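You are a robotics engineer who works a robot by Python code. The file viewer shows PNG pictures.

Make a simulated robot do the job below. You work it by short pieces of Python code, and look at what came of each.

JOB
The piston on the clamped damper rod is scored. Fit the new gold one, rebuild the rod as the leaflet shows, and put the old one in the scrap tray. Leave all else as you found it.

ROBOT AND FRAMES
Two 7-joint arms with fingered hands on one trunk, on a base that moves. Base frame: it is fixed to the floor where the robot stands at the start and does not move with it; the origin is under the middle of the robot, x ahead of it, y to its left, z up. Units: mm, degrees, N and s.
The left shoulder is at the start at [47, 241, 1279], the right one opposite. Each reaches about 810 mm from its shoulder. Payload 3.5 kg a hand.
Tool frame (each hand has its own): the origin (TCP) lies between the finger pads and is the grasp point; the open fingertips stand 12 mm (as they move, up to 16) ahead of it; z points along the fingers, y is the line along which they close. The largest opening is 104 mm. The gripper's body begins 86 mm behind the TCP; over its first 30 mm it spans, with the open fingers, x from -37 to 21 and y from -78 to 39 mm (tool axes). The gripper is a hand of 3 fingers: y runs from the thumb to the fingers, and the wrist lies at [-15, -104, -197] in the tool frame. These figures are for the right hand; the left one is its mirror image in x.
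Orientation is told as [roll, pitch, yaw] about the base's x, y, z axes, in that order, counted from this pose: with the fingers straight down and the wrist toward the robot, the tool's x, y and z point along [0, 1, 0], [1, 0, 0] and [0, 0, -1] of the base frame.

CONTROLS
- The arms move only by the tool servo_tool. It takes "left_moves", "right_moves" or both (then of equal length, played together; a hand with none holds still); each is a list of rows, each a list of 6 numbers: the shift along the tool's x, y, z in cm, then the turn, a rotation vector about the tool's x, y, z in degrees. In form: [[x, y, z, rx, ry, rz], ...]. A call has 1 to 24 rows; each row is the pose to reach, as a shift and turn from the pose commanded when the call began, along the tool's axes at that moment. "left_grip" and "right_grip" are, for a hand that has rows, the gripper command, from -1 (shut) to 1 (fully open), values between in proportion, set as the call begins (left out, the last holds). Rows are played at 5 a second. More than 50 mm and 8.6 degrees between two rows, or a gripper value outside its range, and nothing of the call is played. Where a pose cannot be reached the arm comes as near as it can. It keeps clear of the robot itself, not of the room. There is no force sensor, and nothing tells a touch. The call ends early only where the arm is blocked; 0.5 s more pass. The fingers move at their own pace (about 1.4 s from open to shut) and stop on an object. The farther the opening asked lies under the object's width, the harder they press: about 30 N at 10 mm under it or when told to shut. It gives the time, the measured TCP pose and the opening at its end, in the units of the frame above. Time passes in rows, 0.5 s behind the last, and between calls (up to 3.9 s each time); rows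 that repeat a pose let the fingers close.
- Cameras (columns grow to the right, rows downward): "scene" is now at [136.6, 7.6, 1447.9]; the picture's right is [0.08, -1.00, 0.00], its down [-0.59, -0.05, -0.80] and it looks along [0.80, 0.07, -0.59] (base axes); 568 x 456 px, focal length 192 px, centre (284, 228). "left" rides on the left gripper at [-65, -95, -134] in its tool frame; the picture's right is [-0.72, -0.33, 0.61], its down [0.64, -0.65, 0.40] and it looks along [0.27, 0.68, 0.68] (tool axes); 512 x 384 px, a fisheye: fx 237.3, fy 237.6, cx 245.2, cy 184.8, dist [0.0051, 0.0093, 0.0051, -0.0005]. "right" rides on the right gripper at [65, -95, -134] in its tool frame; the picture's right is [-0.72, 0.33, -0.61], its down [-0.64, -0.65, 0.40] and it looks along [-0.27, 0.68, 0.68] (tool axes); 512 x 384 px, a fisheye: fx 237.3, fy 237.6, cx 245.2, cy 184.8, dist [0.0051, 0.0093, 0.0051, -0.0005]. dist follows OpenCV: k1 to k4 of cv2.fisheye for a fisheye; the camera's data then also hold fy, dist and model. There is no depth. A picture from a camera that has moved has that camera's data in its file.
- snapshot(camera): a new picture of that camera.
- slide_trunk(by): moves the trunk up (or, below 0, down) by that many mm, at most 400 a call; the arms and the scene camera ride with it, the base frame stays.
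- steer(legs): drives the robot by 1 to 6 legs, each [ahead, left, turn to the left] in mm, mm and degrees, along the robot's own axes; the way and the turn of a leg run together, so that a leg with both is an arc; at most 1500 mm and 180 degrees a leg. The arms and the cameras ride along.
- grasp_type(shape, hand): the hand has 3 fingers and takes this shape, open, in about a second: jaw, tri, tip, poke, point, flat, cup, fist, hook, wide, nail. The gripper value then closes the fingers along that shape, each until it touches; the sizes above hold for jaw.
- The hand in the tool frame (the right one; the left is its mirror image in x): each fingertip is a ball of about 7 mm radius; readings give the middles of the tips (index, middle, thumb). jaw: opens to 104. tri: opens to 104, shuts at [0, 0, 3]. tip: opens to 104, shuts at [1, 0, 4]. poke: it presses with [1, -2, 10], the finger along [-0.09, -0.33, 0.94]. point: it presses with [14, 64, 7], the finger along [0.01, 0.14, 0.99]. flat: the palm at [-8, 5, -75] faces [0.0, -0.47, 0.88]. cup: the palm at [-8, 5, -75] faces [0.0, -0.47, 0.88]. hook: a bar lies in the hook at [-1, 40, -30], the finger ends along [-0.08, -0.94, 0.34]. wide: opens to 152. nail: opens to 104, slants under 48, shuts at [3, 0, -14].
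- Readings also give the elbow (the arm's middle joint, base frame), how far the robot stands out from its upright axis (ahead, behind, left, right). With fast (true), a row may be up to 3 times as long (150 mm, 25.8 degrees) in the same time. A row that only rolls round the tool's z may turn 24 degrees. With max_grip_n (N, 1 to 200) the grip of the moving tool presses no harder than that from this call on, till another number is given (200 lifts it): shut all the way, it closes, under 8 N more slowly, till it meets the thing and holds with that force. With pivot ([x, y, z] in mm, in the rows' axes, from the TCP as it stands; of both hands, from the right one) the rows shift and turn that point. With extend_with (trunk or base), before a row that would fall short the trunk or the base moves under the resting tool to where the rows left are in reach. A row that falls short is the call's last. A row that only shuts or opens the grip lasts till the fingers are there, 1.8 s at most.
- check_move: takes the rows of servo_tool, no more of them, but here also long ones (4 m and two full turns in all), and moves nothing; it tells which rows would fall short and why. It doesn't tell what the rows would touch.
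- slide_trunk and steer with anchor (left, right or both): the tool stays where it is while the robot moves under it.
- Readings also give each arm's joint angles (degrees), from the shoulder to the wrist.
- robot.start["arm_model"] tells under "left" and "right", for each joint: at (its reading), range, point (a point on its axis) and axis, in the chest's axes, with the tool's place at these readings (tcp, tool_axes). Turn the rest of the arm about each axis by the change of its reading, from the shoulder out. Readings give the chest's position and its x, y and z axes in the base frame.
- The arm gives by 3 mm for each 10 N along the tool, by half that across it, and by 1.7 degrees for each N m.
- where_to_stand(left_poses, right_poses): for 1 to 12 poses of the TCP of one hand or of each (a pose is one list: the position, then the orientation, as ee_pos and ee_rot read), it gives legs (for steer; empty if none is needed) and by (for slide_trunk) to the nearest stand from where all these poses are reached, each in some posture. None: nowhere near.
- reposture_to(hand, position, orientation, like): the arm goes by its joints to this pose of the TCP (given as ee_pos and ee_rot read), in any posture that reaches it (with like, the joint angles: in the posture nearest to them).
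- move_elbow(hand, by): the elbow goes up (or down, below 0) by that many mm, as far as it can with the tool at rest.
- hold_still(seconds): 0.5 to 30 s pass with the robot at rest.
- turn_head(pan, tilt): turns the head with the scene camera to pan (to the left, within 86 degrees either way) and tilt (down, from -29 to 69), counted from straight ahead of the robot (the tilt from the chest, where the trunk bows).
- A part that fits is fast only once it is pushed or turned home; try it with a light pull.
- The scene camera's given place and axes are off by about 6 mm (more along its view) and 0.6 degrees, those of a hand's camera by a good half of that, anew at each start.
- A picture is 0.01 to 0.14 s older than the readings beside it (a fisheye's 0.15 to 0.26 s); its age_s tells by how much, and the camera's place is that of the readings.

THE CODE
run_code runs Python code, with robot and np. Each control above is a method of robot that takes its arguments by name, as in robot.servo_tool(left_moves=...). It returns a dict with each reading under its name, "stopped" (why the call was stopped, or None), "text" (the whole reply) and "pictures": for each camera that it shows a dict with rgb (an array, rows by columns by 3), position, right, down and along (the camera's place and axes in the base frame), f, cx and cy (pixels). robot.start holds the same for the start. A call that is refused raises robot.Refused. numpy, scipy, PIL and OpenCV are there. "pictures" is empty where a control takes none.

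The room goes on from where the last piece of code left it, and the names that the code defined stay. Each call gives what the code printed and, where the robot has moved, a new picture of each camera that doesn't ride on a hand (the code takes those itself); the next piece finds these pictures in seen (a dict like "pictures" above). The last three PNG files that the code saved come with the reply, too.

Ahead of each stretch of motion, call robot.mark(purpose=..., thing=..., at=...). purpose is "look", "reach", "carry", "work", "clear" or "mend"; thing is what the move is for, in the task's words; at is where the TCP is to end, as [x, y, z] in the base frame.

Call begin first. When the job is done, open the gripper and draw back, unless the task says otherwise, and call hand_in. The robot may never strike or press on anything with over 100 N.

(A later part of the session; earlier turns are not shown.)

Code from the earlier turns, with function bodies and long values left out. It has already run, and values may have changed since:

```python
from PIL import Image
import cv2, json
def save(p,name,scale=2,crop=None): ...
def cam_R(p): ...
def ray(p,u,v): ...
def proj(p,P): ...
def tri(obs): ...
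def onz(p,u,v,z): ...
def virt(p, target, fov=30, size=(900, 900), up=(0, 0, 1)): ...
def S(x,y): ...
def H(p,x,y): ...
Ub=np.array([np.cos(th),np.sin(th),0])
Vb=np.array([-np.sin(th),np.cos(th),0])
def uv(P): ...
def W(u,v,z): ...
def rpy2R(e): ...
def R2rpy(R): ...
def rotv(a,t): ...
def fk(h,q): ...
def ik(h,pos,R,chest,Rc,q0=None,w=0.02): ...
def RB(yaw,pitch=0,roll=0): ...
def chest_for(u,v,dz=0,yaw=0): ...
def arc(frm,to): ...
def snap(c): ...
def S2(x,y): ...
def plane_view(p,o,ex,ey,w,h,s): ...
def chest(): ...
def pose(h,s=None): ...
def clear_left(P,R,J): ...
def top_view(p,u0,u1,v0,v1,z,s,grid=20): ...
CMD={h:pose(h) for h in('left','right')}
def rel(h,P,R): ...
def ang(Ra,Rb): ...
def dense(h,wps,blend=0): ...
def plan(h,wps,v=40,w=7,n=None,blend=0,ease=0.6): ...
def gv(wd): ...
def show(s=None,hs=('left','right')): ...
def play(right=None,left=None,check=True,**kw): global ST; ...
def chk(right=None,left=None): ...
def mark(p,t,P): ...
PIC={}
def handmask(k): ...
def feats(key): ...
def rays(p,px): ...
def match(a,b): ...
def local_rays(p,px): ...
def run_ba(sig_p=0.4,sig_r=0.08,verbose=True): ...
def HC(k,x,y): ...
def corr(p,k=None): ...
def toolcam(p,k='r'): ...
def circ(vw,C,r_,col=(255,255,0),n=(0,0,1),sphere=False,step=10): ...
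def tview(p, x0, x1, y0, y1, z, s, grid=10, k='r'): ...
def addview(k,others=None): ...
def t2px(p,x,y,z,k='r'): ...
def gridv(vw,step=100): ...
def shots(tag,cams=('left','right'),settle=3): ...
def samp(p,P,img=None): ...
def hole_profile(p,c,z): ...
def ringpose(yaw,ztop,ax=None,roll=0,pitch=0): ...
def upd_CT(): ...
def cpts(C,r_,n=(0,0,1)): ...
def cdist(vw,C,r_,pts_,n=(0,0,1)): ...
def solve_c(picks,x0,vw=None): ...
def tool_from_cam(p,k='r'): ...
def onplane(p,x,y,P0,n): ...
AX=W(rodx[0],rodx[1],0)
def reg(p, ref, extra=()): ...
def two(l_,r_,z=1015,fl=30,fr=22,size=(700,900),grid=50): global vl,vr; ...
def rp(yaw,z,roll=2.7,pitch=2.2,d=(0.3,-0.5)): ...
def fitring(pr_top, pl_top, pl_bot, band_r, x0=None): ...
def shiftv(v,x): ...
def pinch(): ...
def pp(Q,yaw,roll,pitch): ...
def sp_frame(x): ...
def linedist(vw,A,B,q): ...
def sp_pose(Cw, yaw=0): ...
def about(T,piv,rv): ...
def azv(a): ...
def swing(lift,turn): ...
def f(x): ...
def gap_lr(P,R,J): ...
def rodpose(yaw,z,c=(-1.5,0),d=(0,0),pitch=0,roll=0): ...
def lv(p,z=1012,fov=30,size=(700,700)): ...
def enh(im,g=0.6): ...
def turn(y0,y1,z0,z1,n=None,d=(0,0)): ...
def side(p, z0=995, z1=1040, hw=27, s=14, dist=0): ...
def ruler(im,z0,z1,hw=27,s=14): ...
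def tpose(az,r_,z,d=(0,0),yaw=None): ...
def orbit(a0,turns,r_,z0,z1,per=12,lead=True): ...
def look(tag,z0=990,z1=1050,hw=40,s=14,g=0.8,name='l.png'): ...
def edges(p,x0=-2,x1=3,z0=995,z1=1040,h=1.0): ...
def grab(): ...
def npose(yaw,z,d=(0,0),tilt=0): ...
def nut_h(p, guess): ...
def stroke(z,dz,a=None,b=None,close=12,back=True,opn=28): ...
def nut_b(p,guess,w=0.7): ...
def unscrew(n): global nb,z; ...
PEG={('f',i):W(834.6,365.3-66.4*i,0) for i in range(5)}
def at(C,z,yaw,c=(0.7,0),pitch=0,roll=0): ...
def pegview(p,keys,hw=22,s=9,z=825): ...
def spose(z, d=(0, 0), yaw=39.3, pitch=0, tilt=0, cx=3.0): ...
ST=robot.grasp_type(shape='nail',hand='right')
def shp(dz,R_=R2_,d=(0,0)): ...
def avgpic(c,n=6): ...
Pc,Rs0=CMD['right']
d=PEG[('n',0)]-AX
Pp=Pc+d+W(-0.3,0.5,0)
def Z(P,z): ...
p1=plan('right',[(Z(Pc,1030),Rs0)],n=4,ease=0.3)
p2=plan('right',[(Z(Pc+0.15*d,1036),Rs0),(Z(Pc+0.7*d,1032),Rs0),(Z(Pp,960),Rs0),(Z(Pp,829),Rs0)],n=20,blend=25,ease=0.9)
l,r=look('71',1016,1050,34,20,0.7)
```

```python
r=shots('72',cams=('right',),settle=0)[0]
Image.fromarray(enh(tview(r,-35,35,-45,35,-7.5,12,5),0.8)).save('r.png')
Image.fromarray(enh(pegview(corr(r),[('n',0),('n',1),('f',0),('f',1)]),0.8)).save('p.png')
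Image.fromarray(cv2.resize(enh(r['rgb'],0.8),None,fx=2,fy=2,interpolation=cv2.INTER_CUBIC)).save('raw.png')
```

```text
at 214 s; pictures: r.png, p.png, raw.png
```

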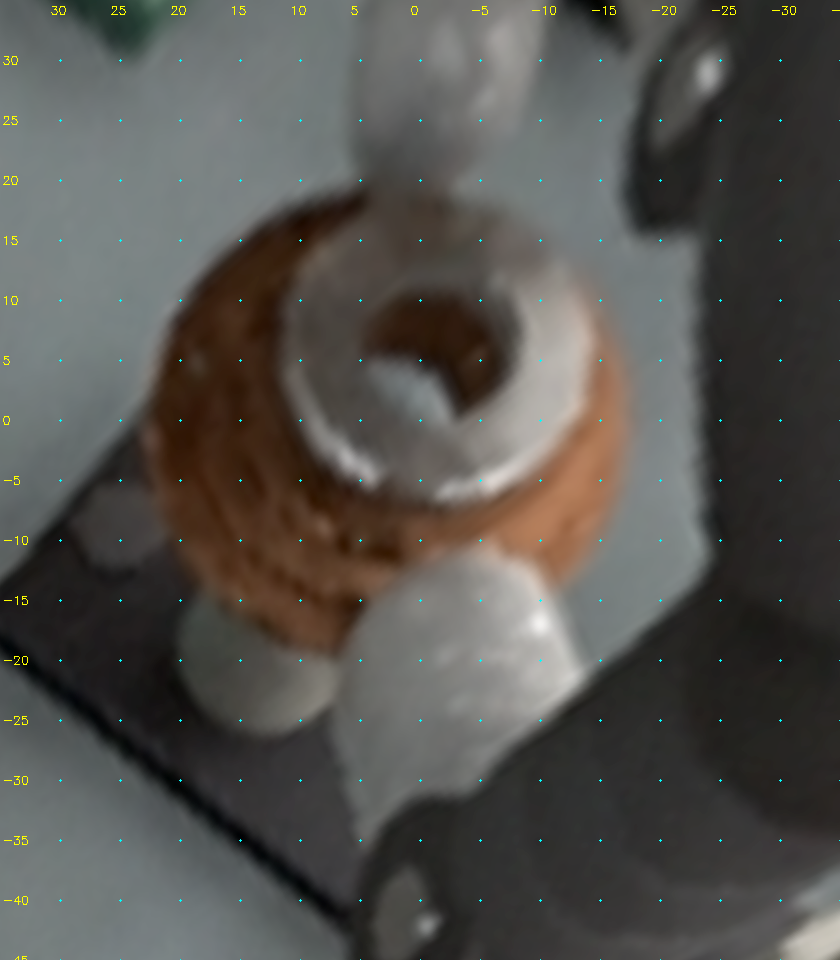

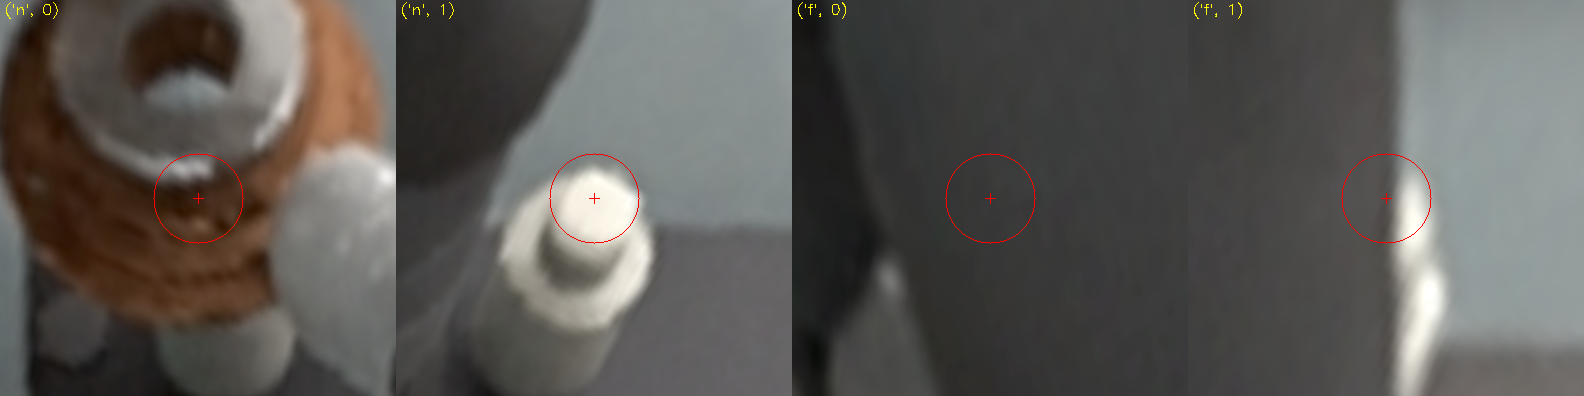

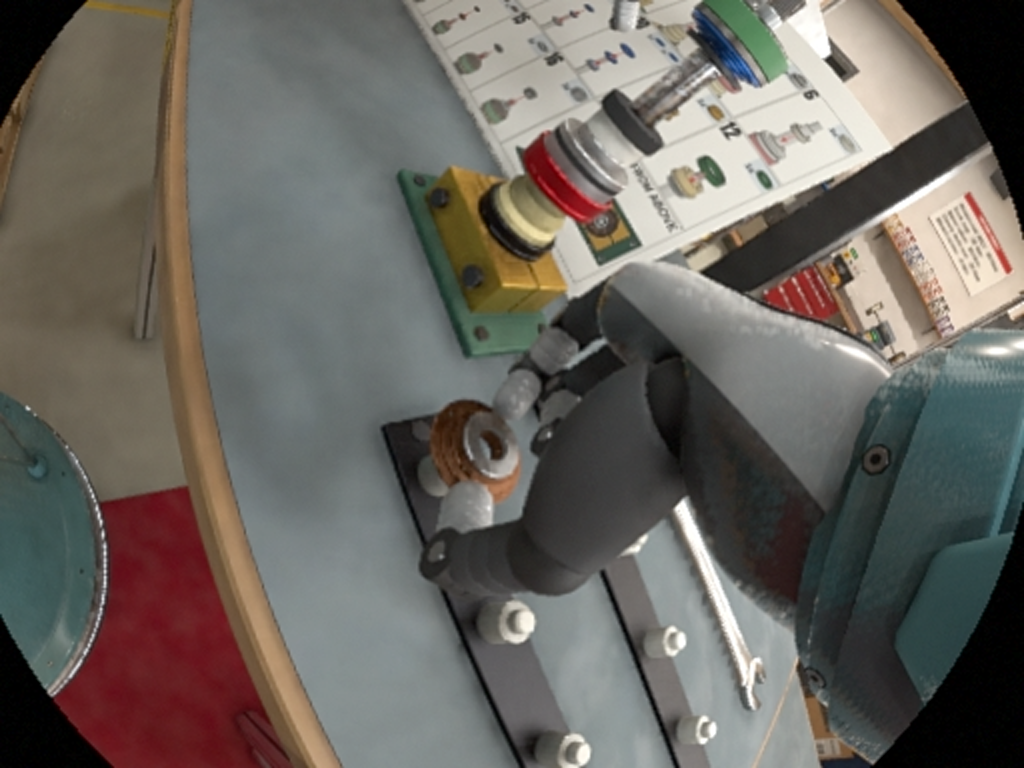

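```python
def cview(p,C,z,rs,hw=26,s=12,tag=''):
    C=np.array([C[0],C[1],0.]); im=enh(plane_view(p,C+Ub*hw+Vb*hw+[0,0,z],-Vb,-Ub,2*hw,2*hw,s),0.7).copy(); c=int(hw*s)
    for r_ in rs:
        for a in np.radians(np.arange(0,360,10)): cv2.circle(im,(int(round(c+r_*s*np.cos(a))),int(round(c+r_*s*np.sin(a)))),1,(255,0,0),-1)
    cv2.drawMarker(im,(c,c),(255,0,0),0,10,1); cv2.putText(im,tag+' z=%.1f'%z,(4,14),0,0.5,(255,255,0),1); return im
ra=corr(avgpic('right',4))
Image.fromarray(np.vstack([np.hstack([cview(ra,PEG[('n',0)],804.5,[9]),cview(ra,PEG[('n',0)],836.5,[20])]),np.hstack([cview(ra,PEG[('n',1)],804.5,[9]),cview(ra,PEG[('n',1)],819.5,[9,5])])])).save('p.png')
print(uv(tool_from_cam(ra)[0]) , uv(ra['position']))
```

```text
[740.8 363.4 828.1] [624.4 351.3 961.5]
at 214 s; pictures: p.png
```

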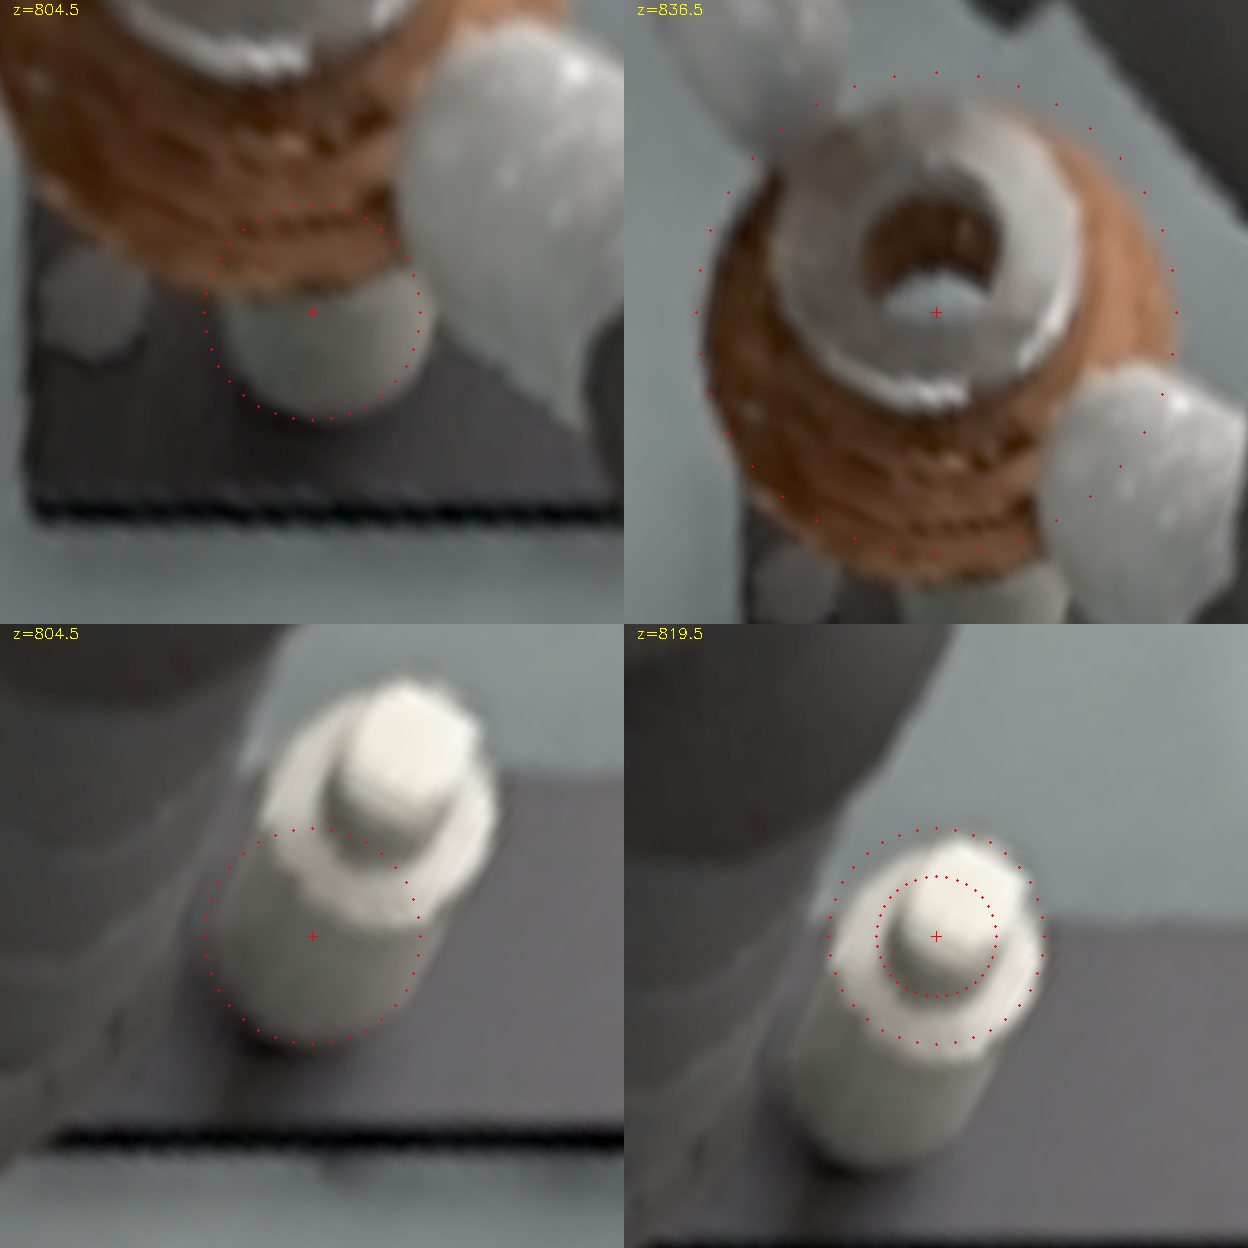

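```python
Pc,Rs0=CMD['right']; P1=Pc+W(1.0,-0.9,0)
mark('carry','copper shims and washer',Z(P1,812.8))
play(right=plan('right',[(Z(P1,823),Rs0),(Z(P1,812.8),Rs0)],n=6,ease=0.8))
show(hs=['right']); print(ST['right_fingertips'])
```

```text
right uvz [743.3 363.8 813.9] rpy [ 0.  -1.3 39. ] err [1.1 0.1 1.1] 0.3deg w 32.4 q [48, 43, -88, 108, 20, -43, 46]
t 215.4 stopped None chest [ 371.1  473.4 1279.8]
[[1.4, 22.7, -15.4], [-9.1, -3.2, -53.9], [0.8, -25.0, -14.9]]
at 215 s; pictures: scene
```

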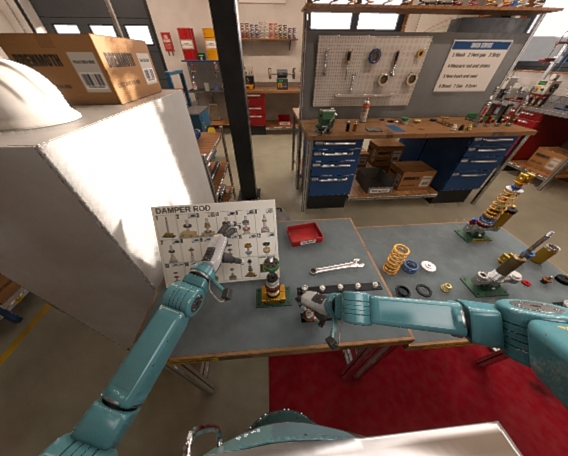

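```python
r=shots('73',cams=('right',),settle=0)[0]
Image.fromarray(enh(tview(r,-35,35,-45,35,-7.5,12,5),0.8)).save('r.png')
ra=corr(avgpic('right',4))
Image.fromarray(np.vstack([np.hstack([cview(ra,PEG[('n',0)],804.5,[9]),cview(ra,PEG[('n',0)],819,[20])]),np.hstack([cview(ra,PEG[('n',1)],804.5,[9]),cview(ra,PEG[('n',1)],819,[9,5])])])).save('p.png')
print(uv(tool_from_cam(ra)[0]) , uv(ra['position']))
```

```text
[741.5 363.3 812.6] [625.2 351.  946.1]
at 215 s; pictures: r.png, p.png
```

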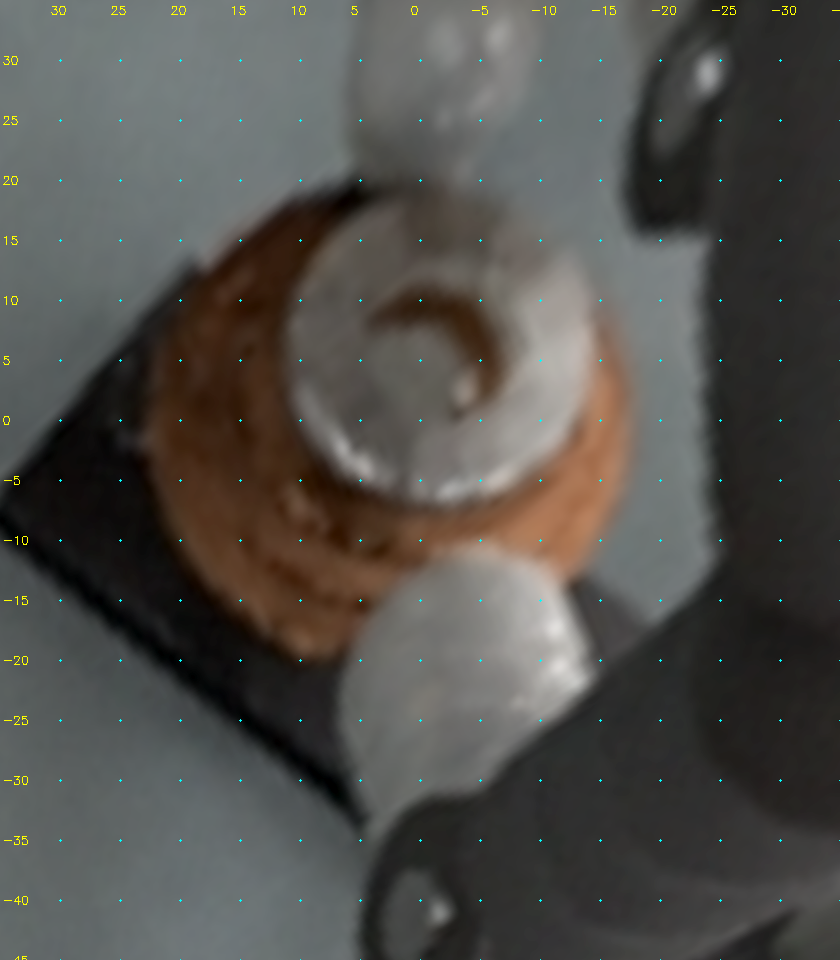

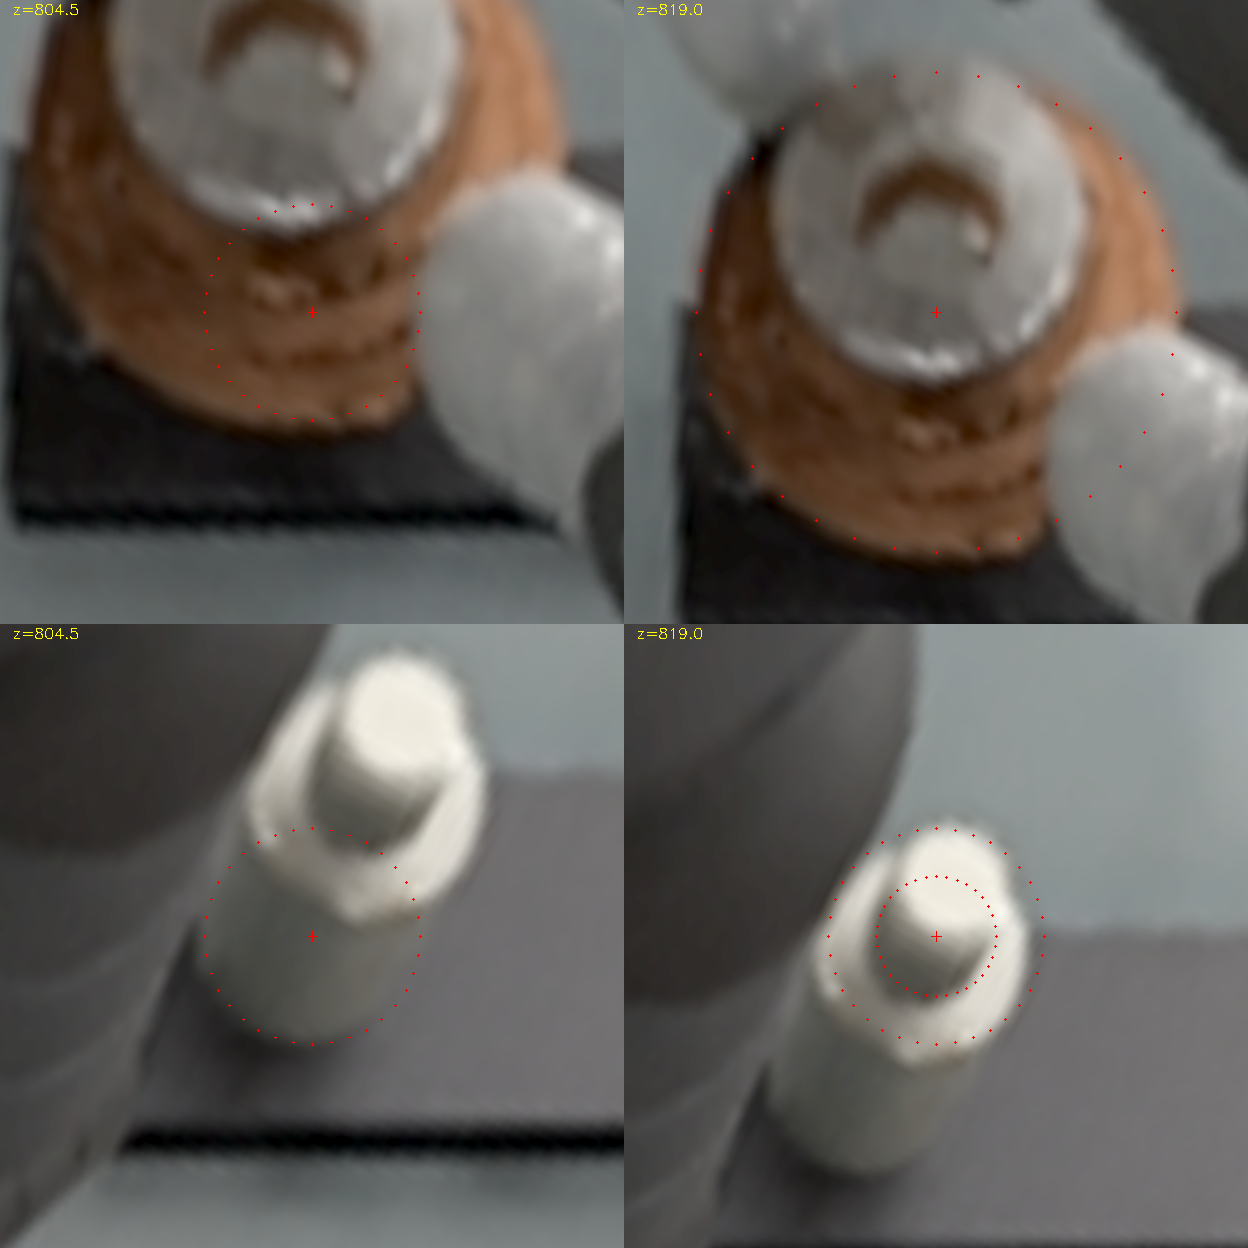

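```python
SHPARK=CMD['right']; PIC['shpark']=ra
Pc,Rs0=SHPARK
mark('clear','copper shims and washer',Z(Pc,860))
play(right=[SHPARK]+plan('right',[(Z(Pc,860),Rs0)],n=5,ease=1.0),right_grip=gv(46))
r=shots('74',cams=('right',),settle=0)[0]
Image.fromarray(cview(corr(r),PEG[('n',0)],819,[20],hw=35)).save('p.png')
Pl,Rl=pose('left'); print([uv(Pl+Rl@np.array(t)) for t in ST['left_fingertips']])
show(hs=['right'])
```

```text
[array([ 944.6,  569.9, 1040.8]), array([ 953. ,  584.2, 1035.6]), array([869.6, 571.7, 950.9])]
right uvz [743.9 365.3 860. ] rpy [ 0.  -1.3 39. ] err [1.7 1.6 0. ] 0.3deg w 45.7 q [53, 46, -87, 115, 25, -48, 46]
t 217.8 stopped None chest [ 371.   473.4 1280.3]
at 218 s; pictures: scene, p.png
```

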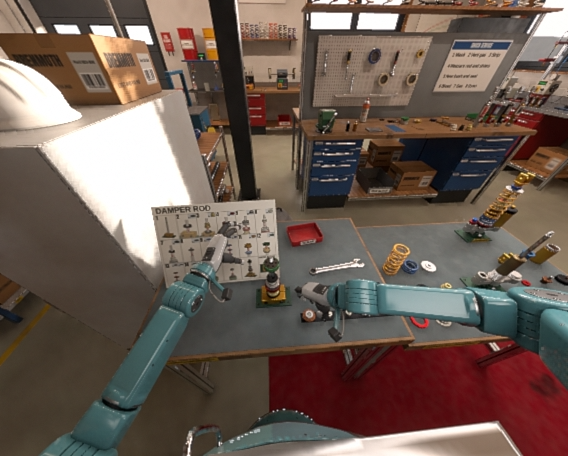

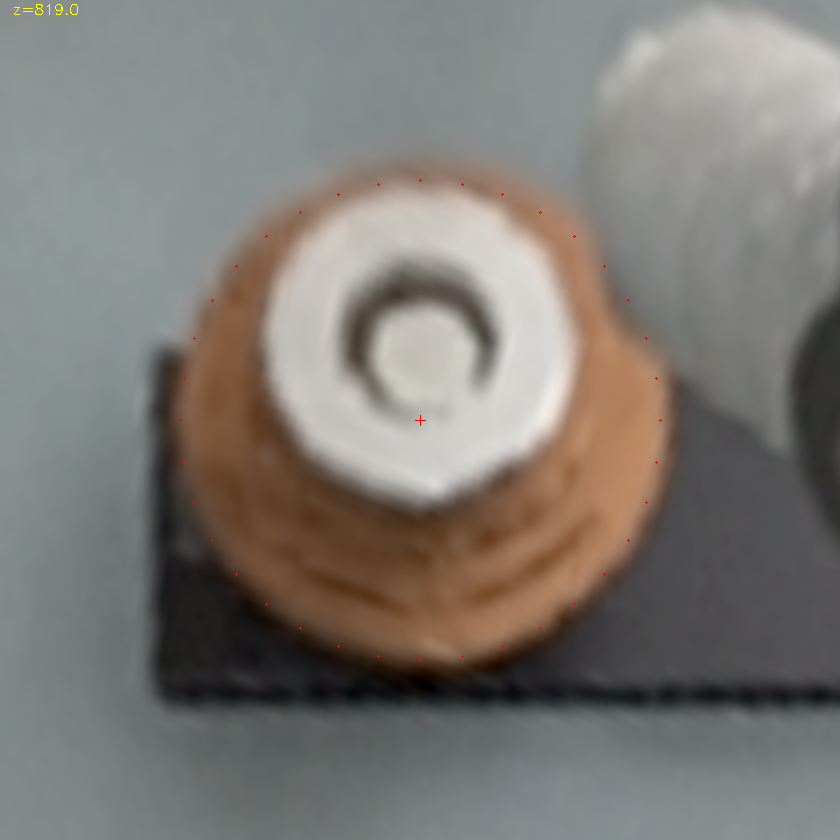

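```python
G=rodpose(39.3,997.0,c=(-2.0,0),d=(-1.0,-0.2))
mark('reach','green band',G[0])
ST=robot.grasp_type(shape='jaw',hand='right')
Pc=CMD['right'][0]; d=Z(G[0],0)-Z(Pc,0)
p=plan('right',[(Z(Pc+0.1*d,990),G[1]),(Z(Pc+0.4*d,1050),G[1]),(Z(G[0],1050),G[1]),G],v=38,blend=22,ease=0.8)
print(np.array([uv(x[0]) for x in p]))
play(right=p,right_grip=gv(62),max_grip_n=8)
show(hs=['right']); print(ST['right_fingertips'])
```

```text
[[ 742.7  364.5  869.5]
 [ 743.8  366.1  886.9]
 [ 745.2  368.2  910.8]
 [ 746.9  370.8  939.2]
 [ 748.8  373.7  971.5]
 [ 755.3  383.6 1003.9]
 [ 766.3  400.3 1032.7]
 [ 782.1  424.3 1049.7]
 [ 799.9  451.5 1050. ]
 [ 815.1  474.6 1045.6]
 [ 818.9  480.4 1023.5]
 [ 818.9  480.4 1006. ]
 [ 818.9  480.4  997. ]]
right uvz [819.3 480.  997. ] rpy [-0.  -0.1 39.1] err [ 0.3 -0.5  0. ] 0.2deg w 61.9 q [74, 24, -81, 103, 47, -66, 43]
t 222.0 stopped None chest [ 370.9  473.3 1280.7]
[[5.9, 38.9, 3.9], [-10.8, 38.4, 4.5], [0.5, -39.2, 2.9]]
at 222 s; pictures: scene
```

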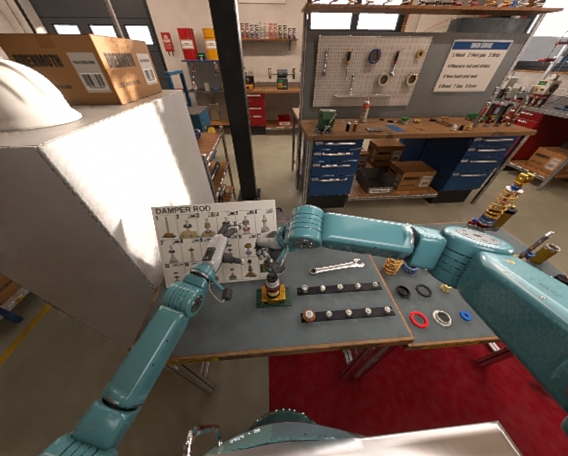

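```python
l,r=look('75',975,1030,48,14,0.7)
Image.fromarray(enh(tview(r,-40,40,-45,45,0,10,5),0.8)).save('r.png')
```

```text
at 222 s; pictures: l.png, r.png
```

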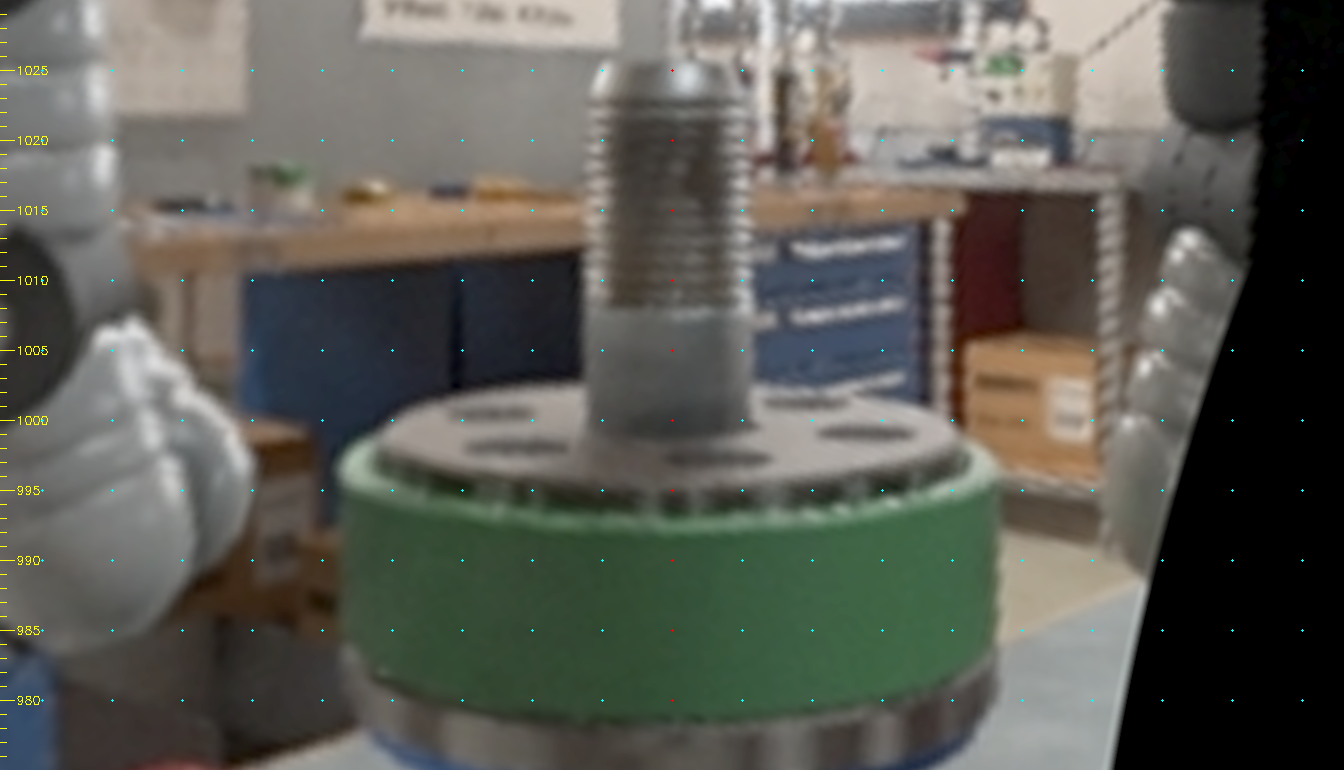

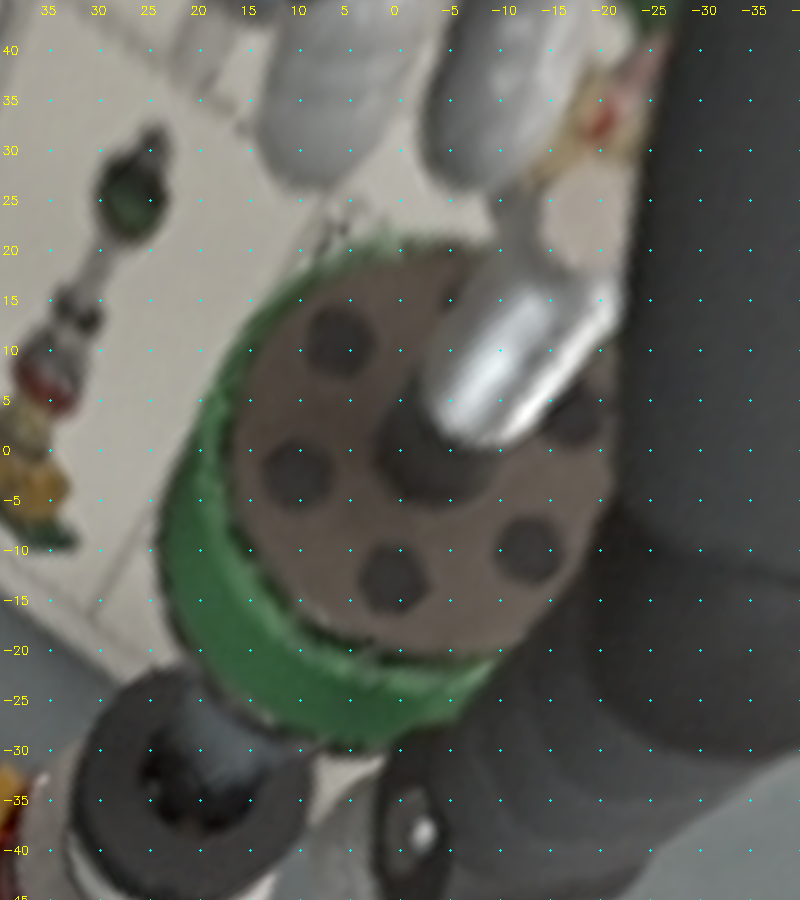

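```python
G=(CMD['right'][0]+CMD['right'][1]@np.array([0,-0.8,0]),CMD['right'][1]); BANDG=G
mark('reach','green band',G[0])
play(right=[G]*3,right_grip=gv(39),max_grip_n=8)
show(hs=['right']); print(ST['right_fingertips'])
mark('carry','green band',Z(G[0],1017))
play(right=plan('right',[(Z(G[0],1017),G[1])],n=4))
show(hs=['right']); print(ST['right_fingertips'])
```

```text
right uvz [819.1 480.9 997.3] rpy [-0.  -0.1 39.1] err [0.8 1.  0.3] 0.2deg w 40.8 q [74, 24, -81, 104, 47, -66, 43]
t 224.1 stopped None chest [ 370.9  473.4 1280.7]
[[6.2, 25.5, 3.9], [-10.5, 26.5, 4.4], [-0.2, -29.7, 2.6]]
right uvz [ 818.1  479.8 1017.1] rpy [ 0.  -0.1 39. ] err [-0.3 -0.1  0.1] 0.3deg w 40.8 q [76, 24, -81, 105, 50, -68, 44]
t 225.2 stopped None chest [ 370.9  473.4 1280.6]
[[6.2, 25.5, 3.9], [-10.5, 26.5, 4.4], [-0.2, -29.7, 2.6]]
at 225 s; pictures: scene
```

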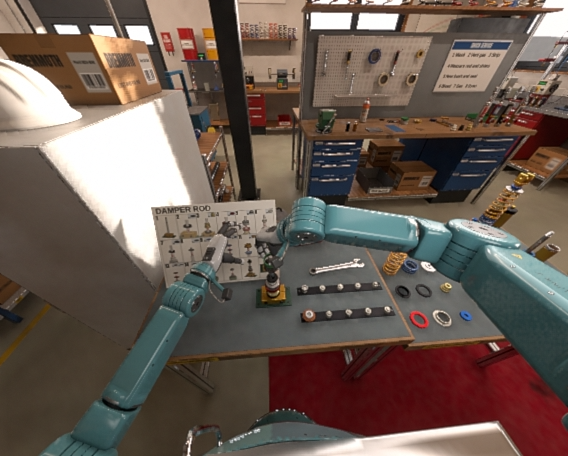

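```python
l,r=look('76',975,1030,48,14,0.7)
Image.fromarray(enh(tview(r,-40,40,-45,45,0,10,5),0.8)).save('r.png')
```

```text
at 225 s; pictures: l.png, r.png
```

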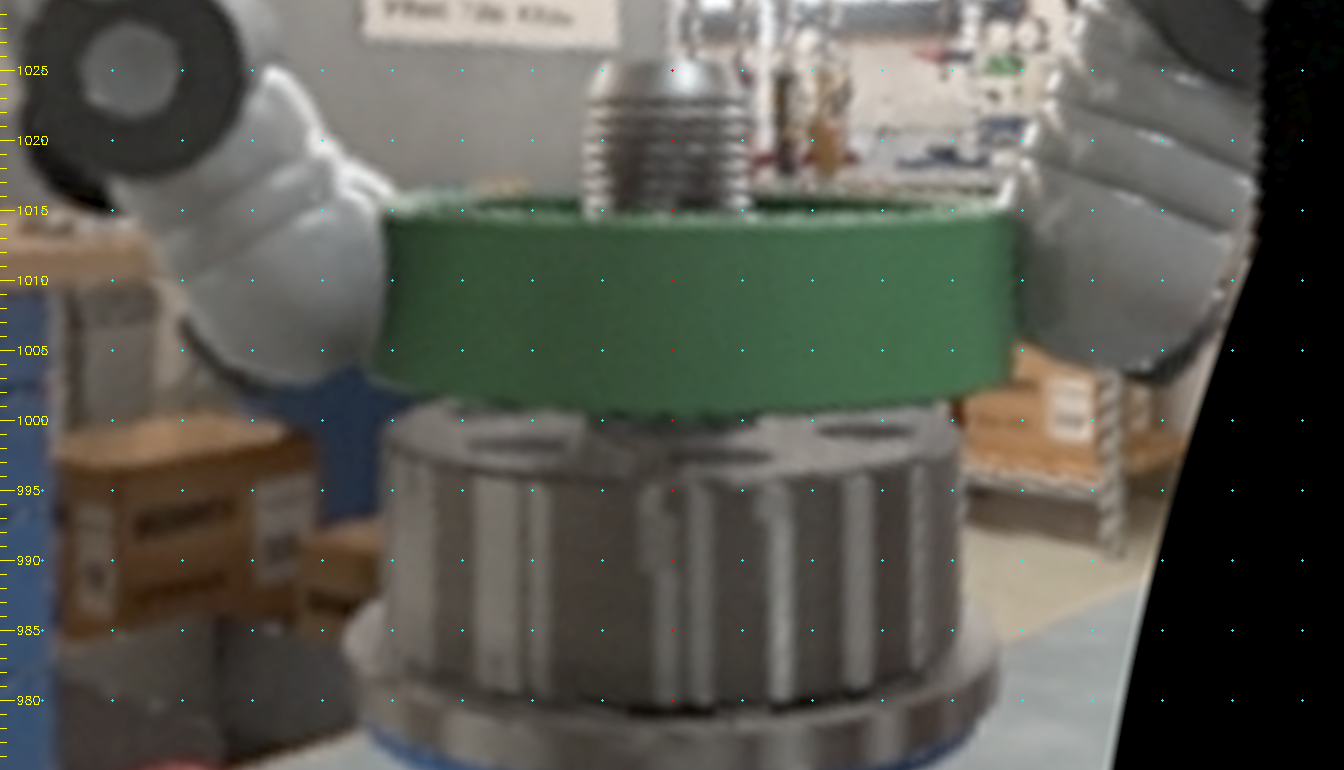

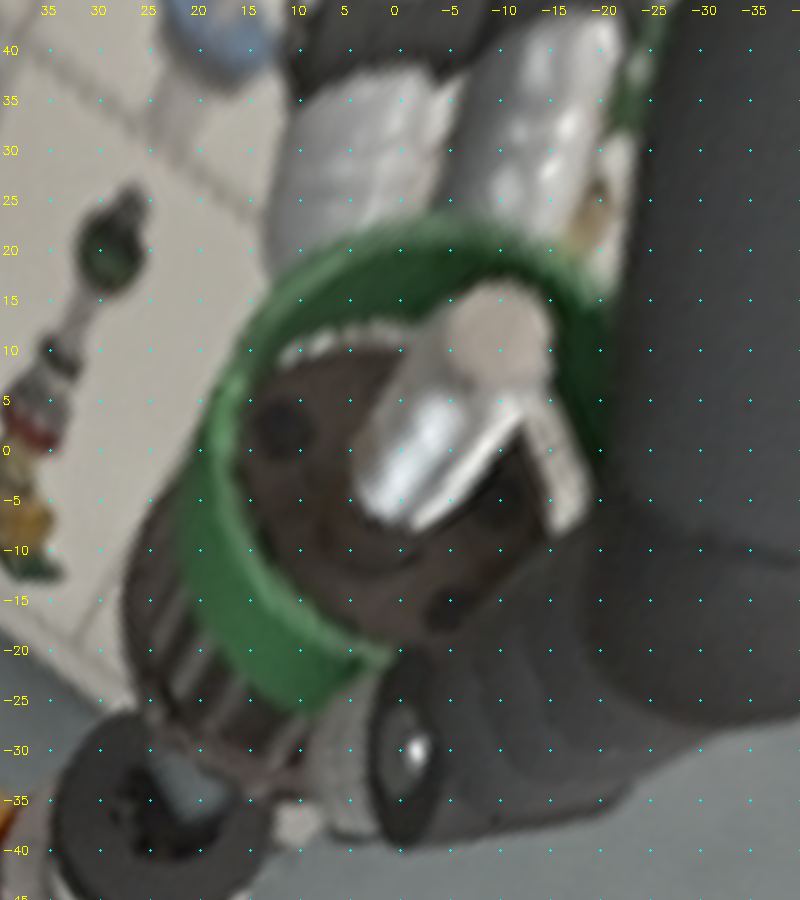

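```python
Pc,Rc1=CMD['right']
B=at(PEG[('f',1)],816.6,16,c=(-3,-0.5))
d=Z(B[0],0)-Z(Pc,0)
Rm=RB(28)
mark('carry','green band',B[0])
p=plan('right',[(Z(Pc,1050),Rc1),(Z(Pc+0.55*d,1045),Rm),(Z(B[0],950),B[1]),(Z(B[0],835),B[1])],v=36,blend=14,ease=0.7)
p+= [(Z(B[0],z),B[1]) for z in(826,820,816.6)]
print(np.array([uv(x[0]) for x in p]))
play(right=p)
show(hs=['right']); print(ST['right_fingertips'])
```

```text
[[ 818.3  479.9 1028.5]
 [ 818.6  476.6 1046. ]
 [ 820.7  454.  1048.7]
 [ 823.3  426.  1047.2]
 [ 826.1  395.1 1045.6]
 [ 828.6  368.1 1027.8]
 [ 830.6  345.6 1000.9]
 [ 832.7  323.5  974.5]
 [ 834.4  304.6  947.4]
 [ 834.6  302.9  916. ]
 [ 834.6  302.9  888. ]
 [ 834.6  302.9  864.5]
 [ 834.6  302.9  846. ]
 [ 834.6  302.9  835. ]
 [ 834.6  302.9  826. ]
 [ 834.6  302.9  820. ]
 [ 834.6  302.9  816.6]]
right uvz [834.5 303.  816.3] rpy [ 0.2  0.  16.1] err [-0.   0.1 -0.3] 0.2deg w 42.3 q [53, 41, -84, 94, 24, -46, 58]
t 229.1 stopped None chest [ 370.9  473.3 1280.2]
[[6.2, 25.5, 3.9], [-10.5, 26.5, 4.4], [0.0, -30.4, 3.4]]
at 229 s; pictures: scene
```

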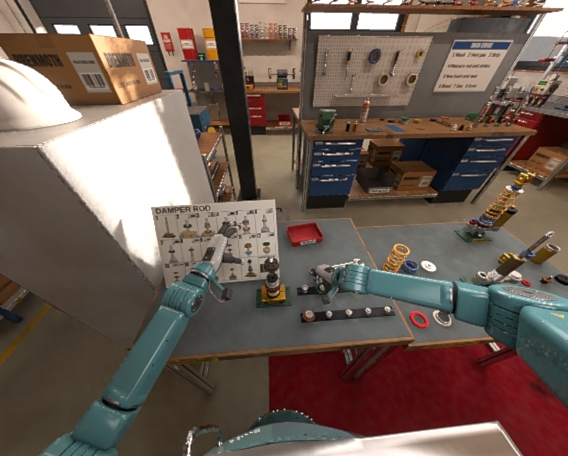

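```python
r=shots('77',cams=('right',),settle=0)[0]
Image.fromarray(enh(tview(r,-40,40,-45,45,0,10,5),0.8)).save('r.png')
ra=corr(avgpic('right',3))
Image.fromarray(np.hstack([cview(ra,PEG[('f',1)],804.5,[23.4],hw=36,s=9),cview(ra,PEG[('f',1)],816.1,[23.4],hw=36,s=9)])).save('p.png')
print(uv(tool_from_cam(ra)[0]) , uv(ra['position']))
```

```text
[836.  302.  816.8] [727.  337.  952.5]
at 229 s; pictures: r.png, p.png
```

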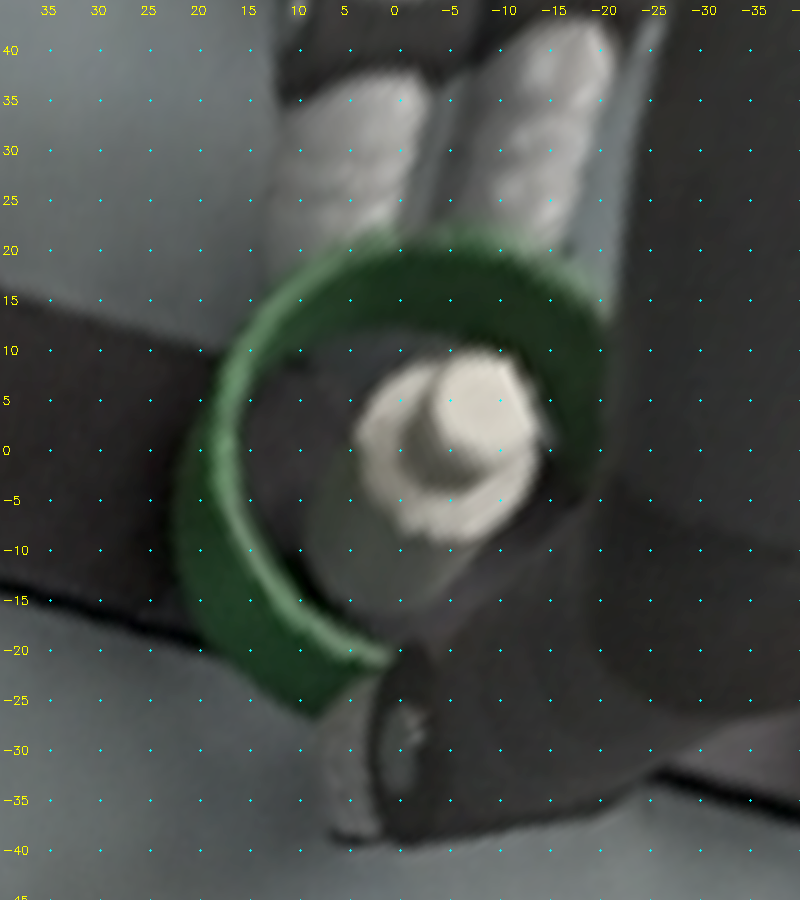

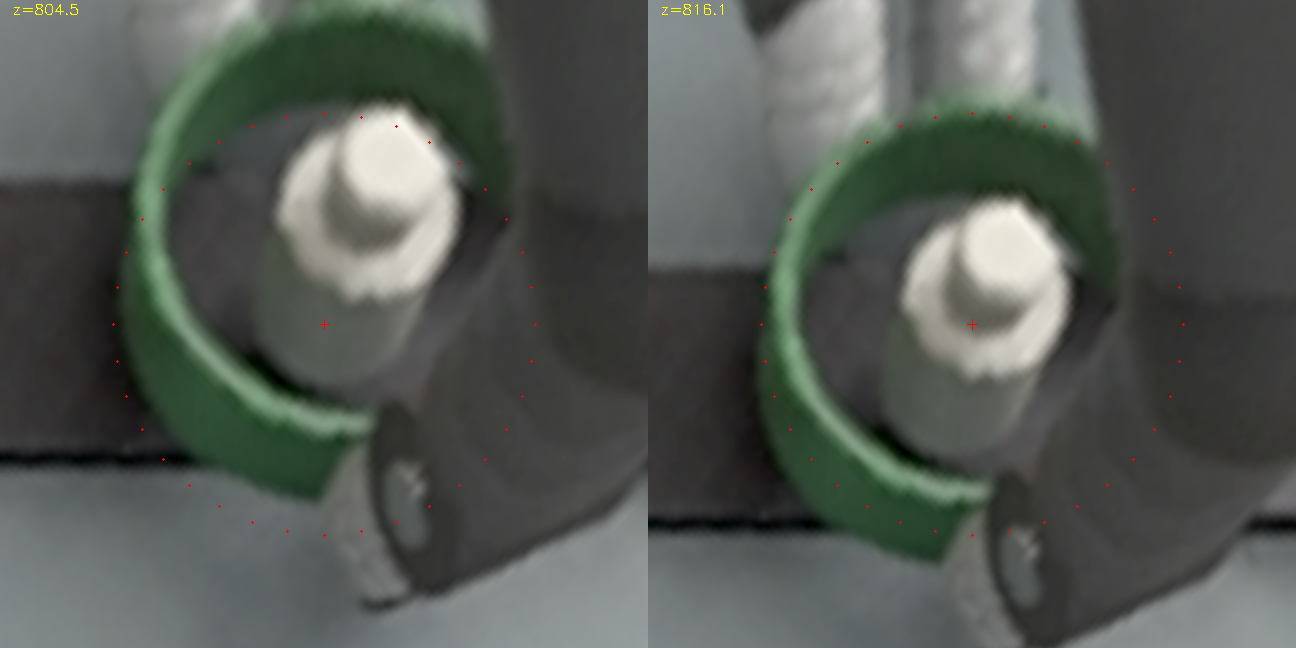

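```python
BANDPARK=CMD['right']
def pl(P,R): return [float(x) for x in P]+[float(x) for x in R2rpy(R)]
GP=W(1141,583,0); TR=W(1090,310,0)
for yaw in (50,65,80,95,110):
    R=RB(yaw)
    for nm,ps in (('gold',[pl(Z(GP,817),R),pl(Z(GP,870),R)]),('gold+tray',[pl(Z(GP,817),R),pl(Z(GP,870),R),pl(Z(TR,825),RB(30))])):
        o=robot.where_to_stand(right_poses=ps); print(yaw,nm,o['text'].replace('\n',' | '))
for R,nm in((RB(0),'0'),(RB(20),'20'),(RB(10,-20),'10,-20'),(RB(10,20),'10,20')):
    o=robot.where_to_stand(right_poses=[pl(Z(TR,825),R)]); print('tray',nm,o['text'].replace('\n',' | '))
print(robot.start['text'])
```

```text
50 gold legs: [[225.0, 75.0, 0.0], [0.0, 0.0, 15.0]] | by: -100.0
50 gold+tray legs: [[225.0, 75.0, 0.0], [0.0, 0.0, 15.0]] | by: -100.0
65 gold legs: [[225.0, 75.0, 0.0], [0.0, 0.0, 15.0]] | by: -100.0
65 gold+tray legs: [[225.0, 75.0, 0.0], [0.0, 0.0, 15.0]] | by: -100.0
80 gold legs: [[225.0, 150.0, 0.0], [0.0, 0.0, 15.0]] | by: -100.0
80 gold+tray legs: [[225.0, 150.0, 0.0], [0.0, 0.0, 15.0]] | by: -100.0
95 gold legs: [[150.0, 0.0, 0.0], [0.0, 0.0, 60.0]] | by: -100.0
95 gold+tray legs: [[150.0, 0.0, 0.0], [0.0, 0.0, 60.0]] | by: -100.0
110 gold legs: [[150.0, 0.0, 0.0], [0.0, 0.0, 60.0]] | by: -200.0
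110 gold+tray legs: [[150.0, 0.0, 0.0], [0.0, 0.0, 60.0]] | by: -200.0
tray 0 legs: [[75.0, 0.0, 0.0]] | by: -200.0
tray 20 legs: [[150.0, 0.0, 0.0]] | by: -100.0
tray 10,-20 legs: [] | by: -300.0
tray 10,20 legs: [[225.0, 0.0, 0.0]] | by: -100.0
clock: 0.0
left_ee_pos: [505.5, 259.1, 1144.2]
left_ee_rot: [0.0, 0.0, 0.1]
left_gripper_width: 103.7
left_shape: jaw
left_fingertips: [[-5.9, 57.2, 2.8], [11.3, 59.2, 4.2], [-0.2, -59.7, 2.4]]
left_joint angles: [52.1, 28.6, -14.9, 115.1, 33.6, -114.9, 26.7]
left_elbow: [265.3, 375.0, 1119.7]
right_ee_pos: [521.3, -233.5, 1154.6]
right_ee_rot: [0.0, 0.0, 0.1]
right_gripper_width: 103.8
right_shape: jaw
right_fingertips: [[6.1, 57.8, 3.0], [-10.4, 58.9, 4.0], [-0.3, -60.0, 2.6]]
right_joint angles: [60.0, 31.7, -26.2, 111.1, 38.9, -110.6, 35.2]
right_elbow: [276.4, -387.6, 1151.4]
trunk travel left (down, up): [-375.0, 379.0]
robot x, y, heading: [3.3, 3.5, 0.1]
stands out: [597.0, 240.0, 449.0, 462.0]
chest position: [27.3, 0.2, 1280.5]
chest axes: [[0.9972, 0.0, -0.0753], [0.0, 1.0, 0.0], [0.0753, 0.0, 0.9972]]
head pan, tilt: [4.8, 36.5]
at 229 s; pictures: scene
```

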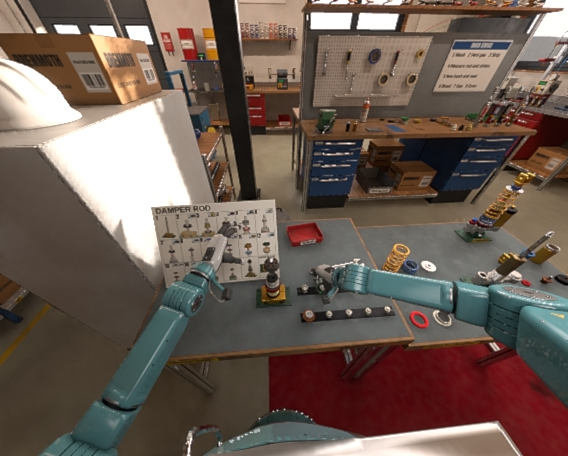

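```python
for u in (1150,1200,1250,1300,1350,1400,1500):
    o=robot.where_to_stand(right_poses=[pl(W(u,300,900),RB(0))]); print(u,o['text'].replace('\n',' | '))
ims=[]
for k in ['77r','74r']:
    ims.append(cv2.resize(enh(PIC[k]['rgb'],0.7),None,fx=1.6,fy=1.6,interpolation=cv2.INTER_CUBIC))
Image.fromarray(np.hstack(ims)).save('raw.png')
print(len(PIC),[k for k in PIC if k.endswith('s')])
```

```text
1150 legs: [[225.0, 0.0, 0.0]] | by: -100.0
1200 legs: [[225.0, 0.0, 0.0]] | by: -100.0
1250 legs: [[225.0, 0.0, 0.0], [0.0, 0.0, 15.0]] | by: -100.0
1300 legs: [[150.0, -75.0, 0.0], [0.0, 0.0, 60.0]] | by: -100.0
1350 legs: [[150.0, -150.0, 0.0], [0.0, 0.0, 60.0]] | by: -200.0
1400 legs: [[150.0, -150.0, 0.0], [0.0, 0.0, 60.0]] | by: -200.0
1500 legs: [[1200.0, -450.0, 0.0], [0.0, 0.0, -60.0]] | by: 0.0
122 ['1s', '2s']
at 229 s; pictures: scene, raw.png
```

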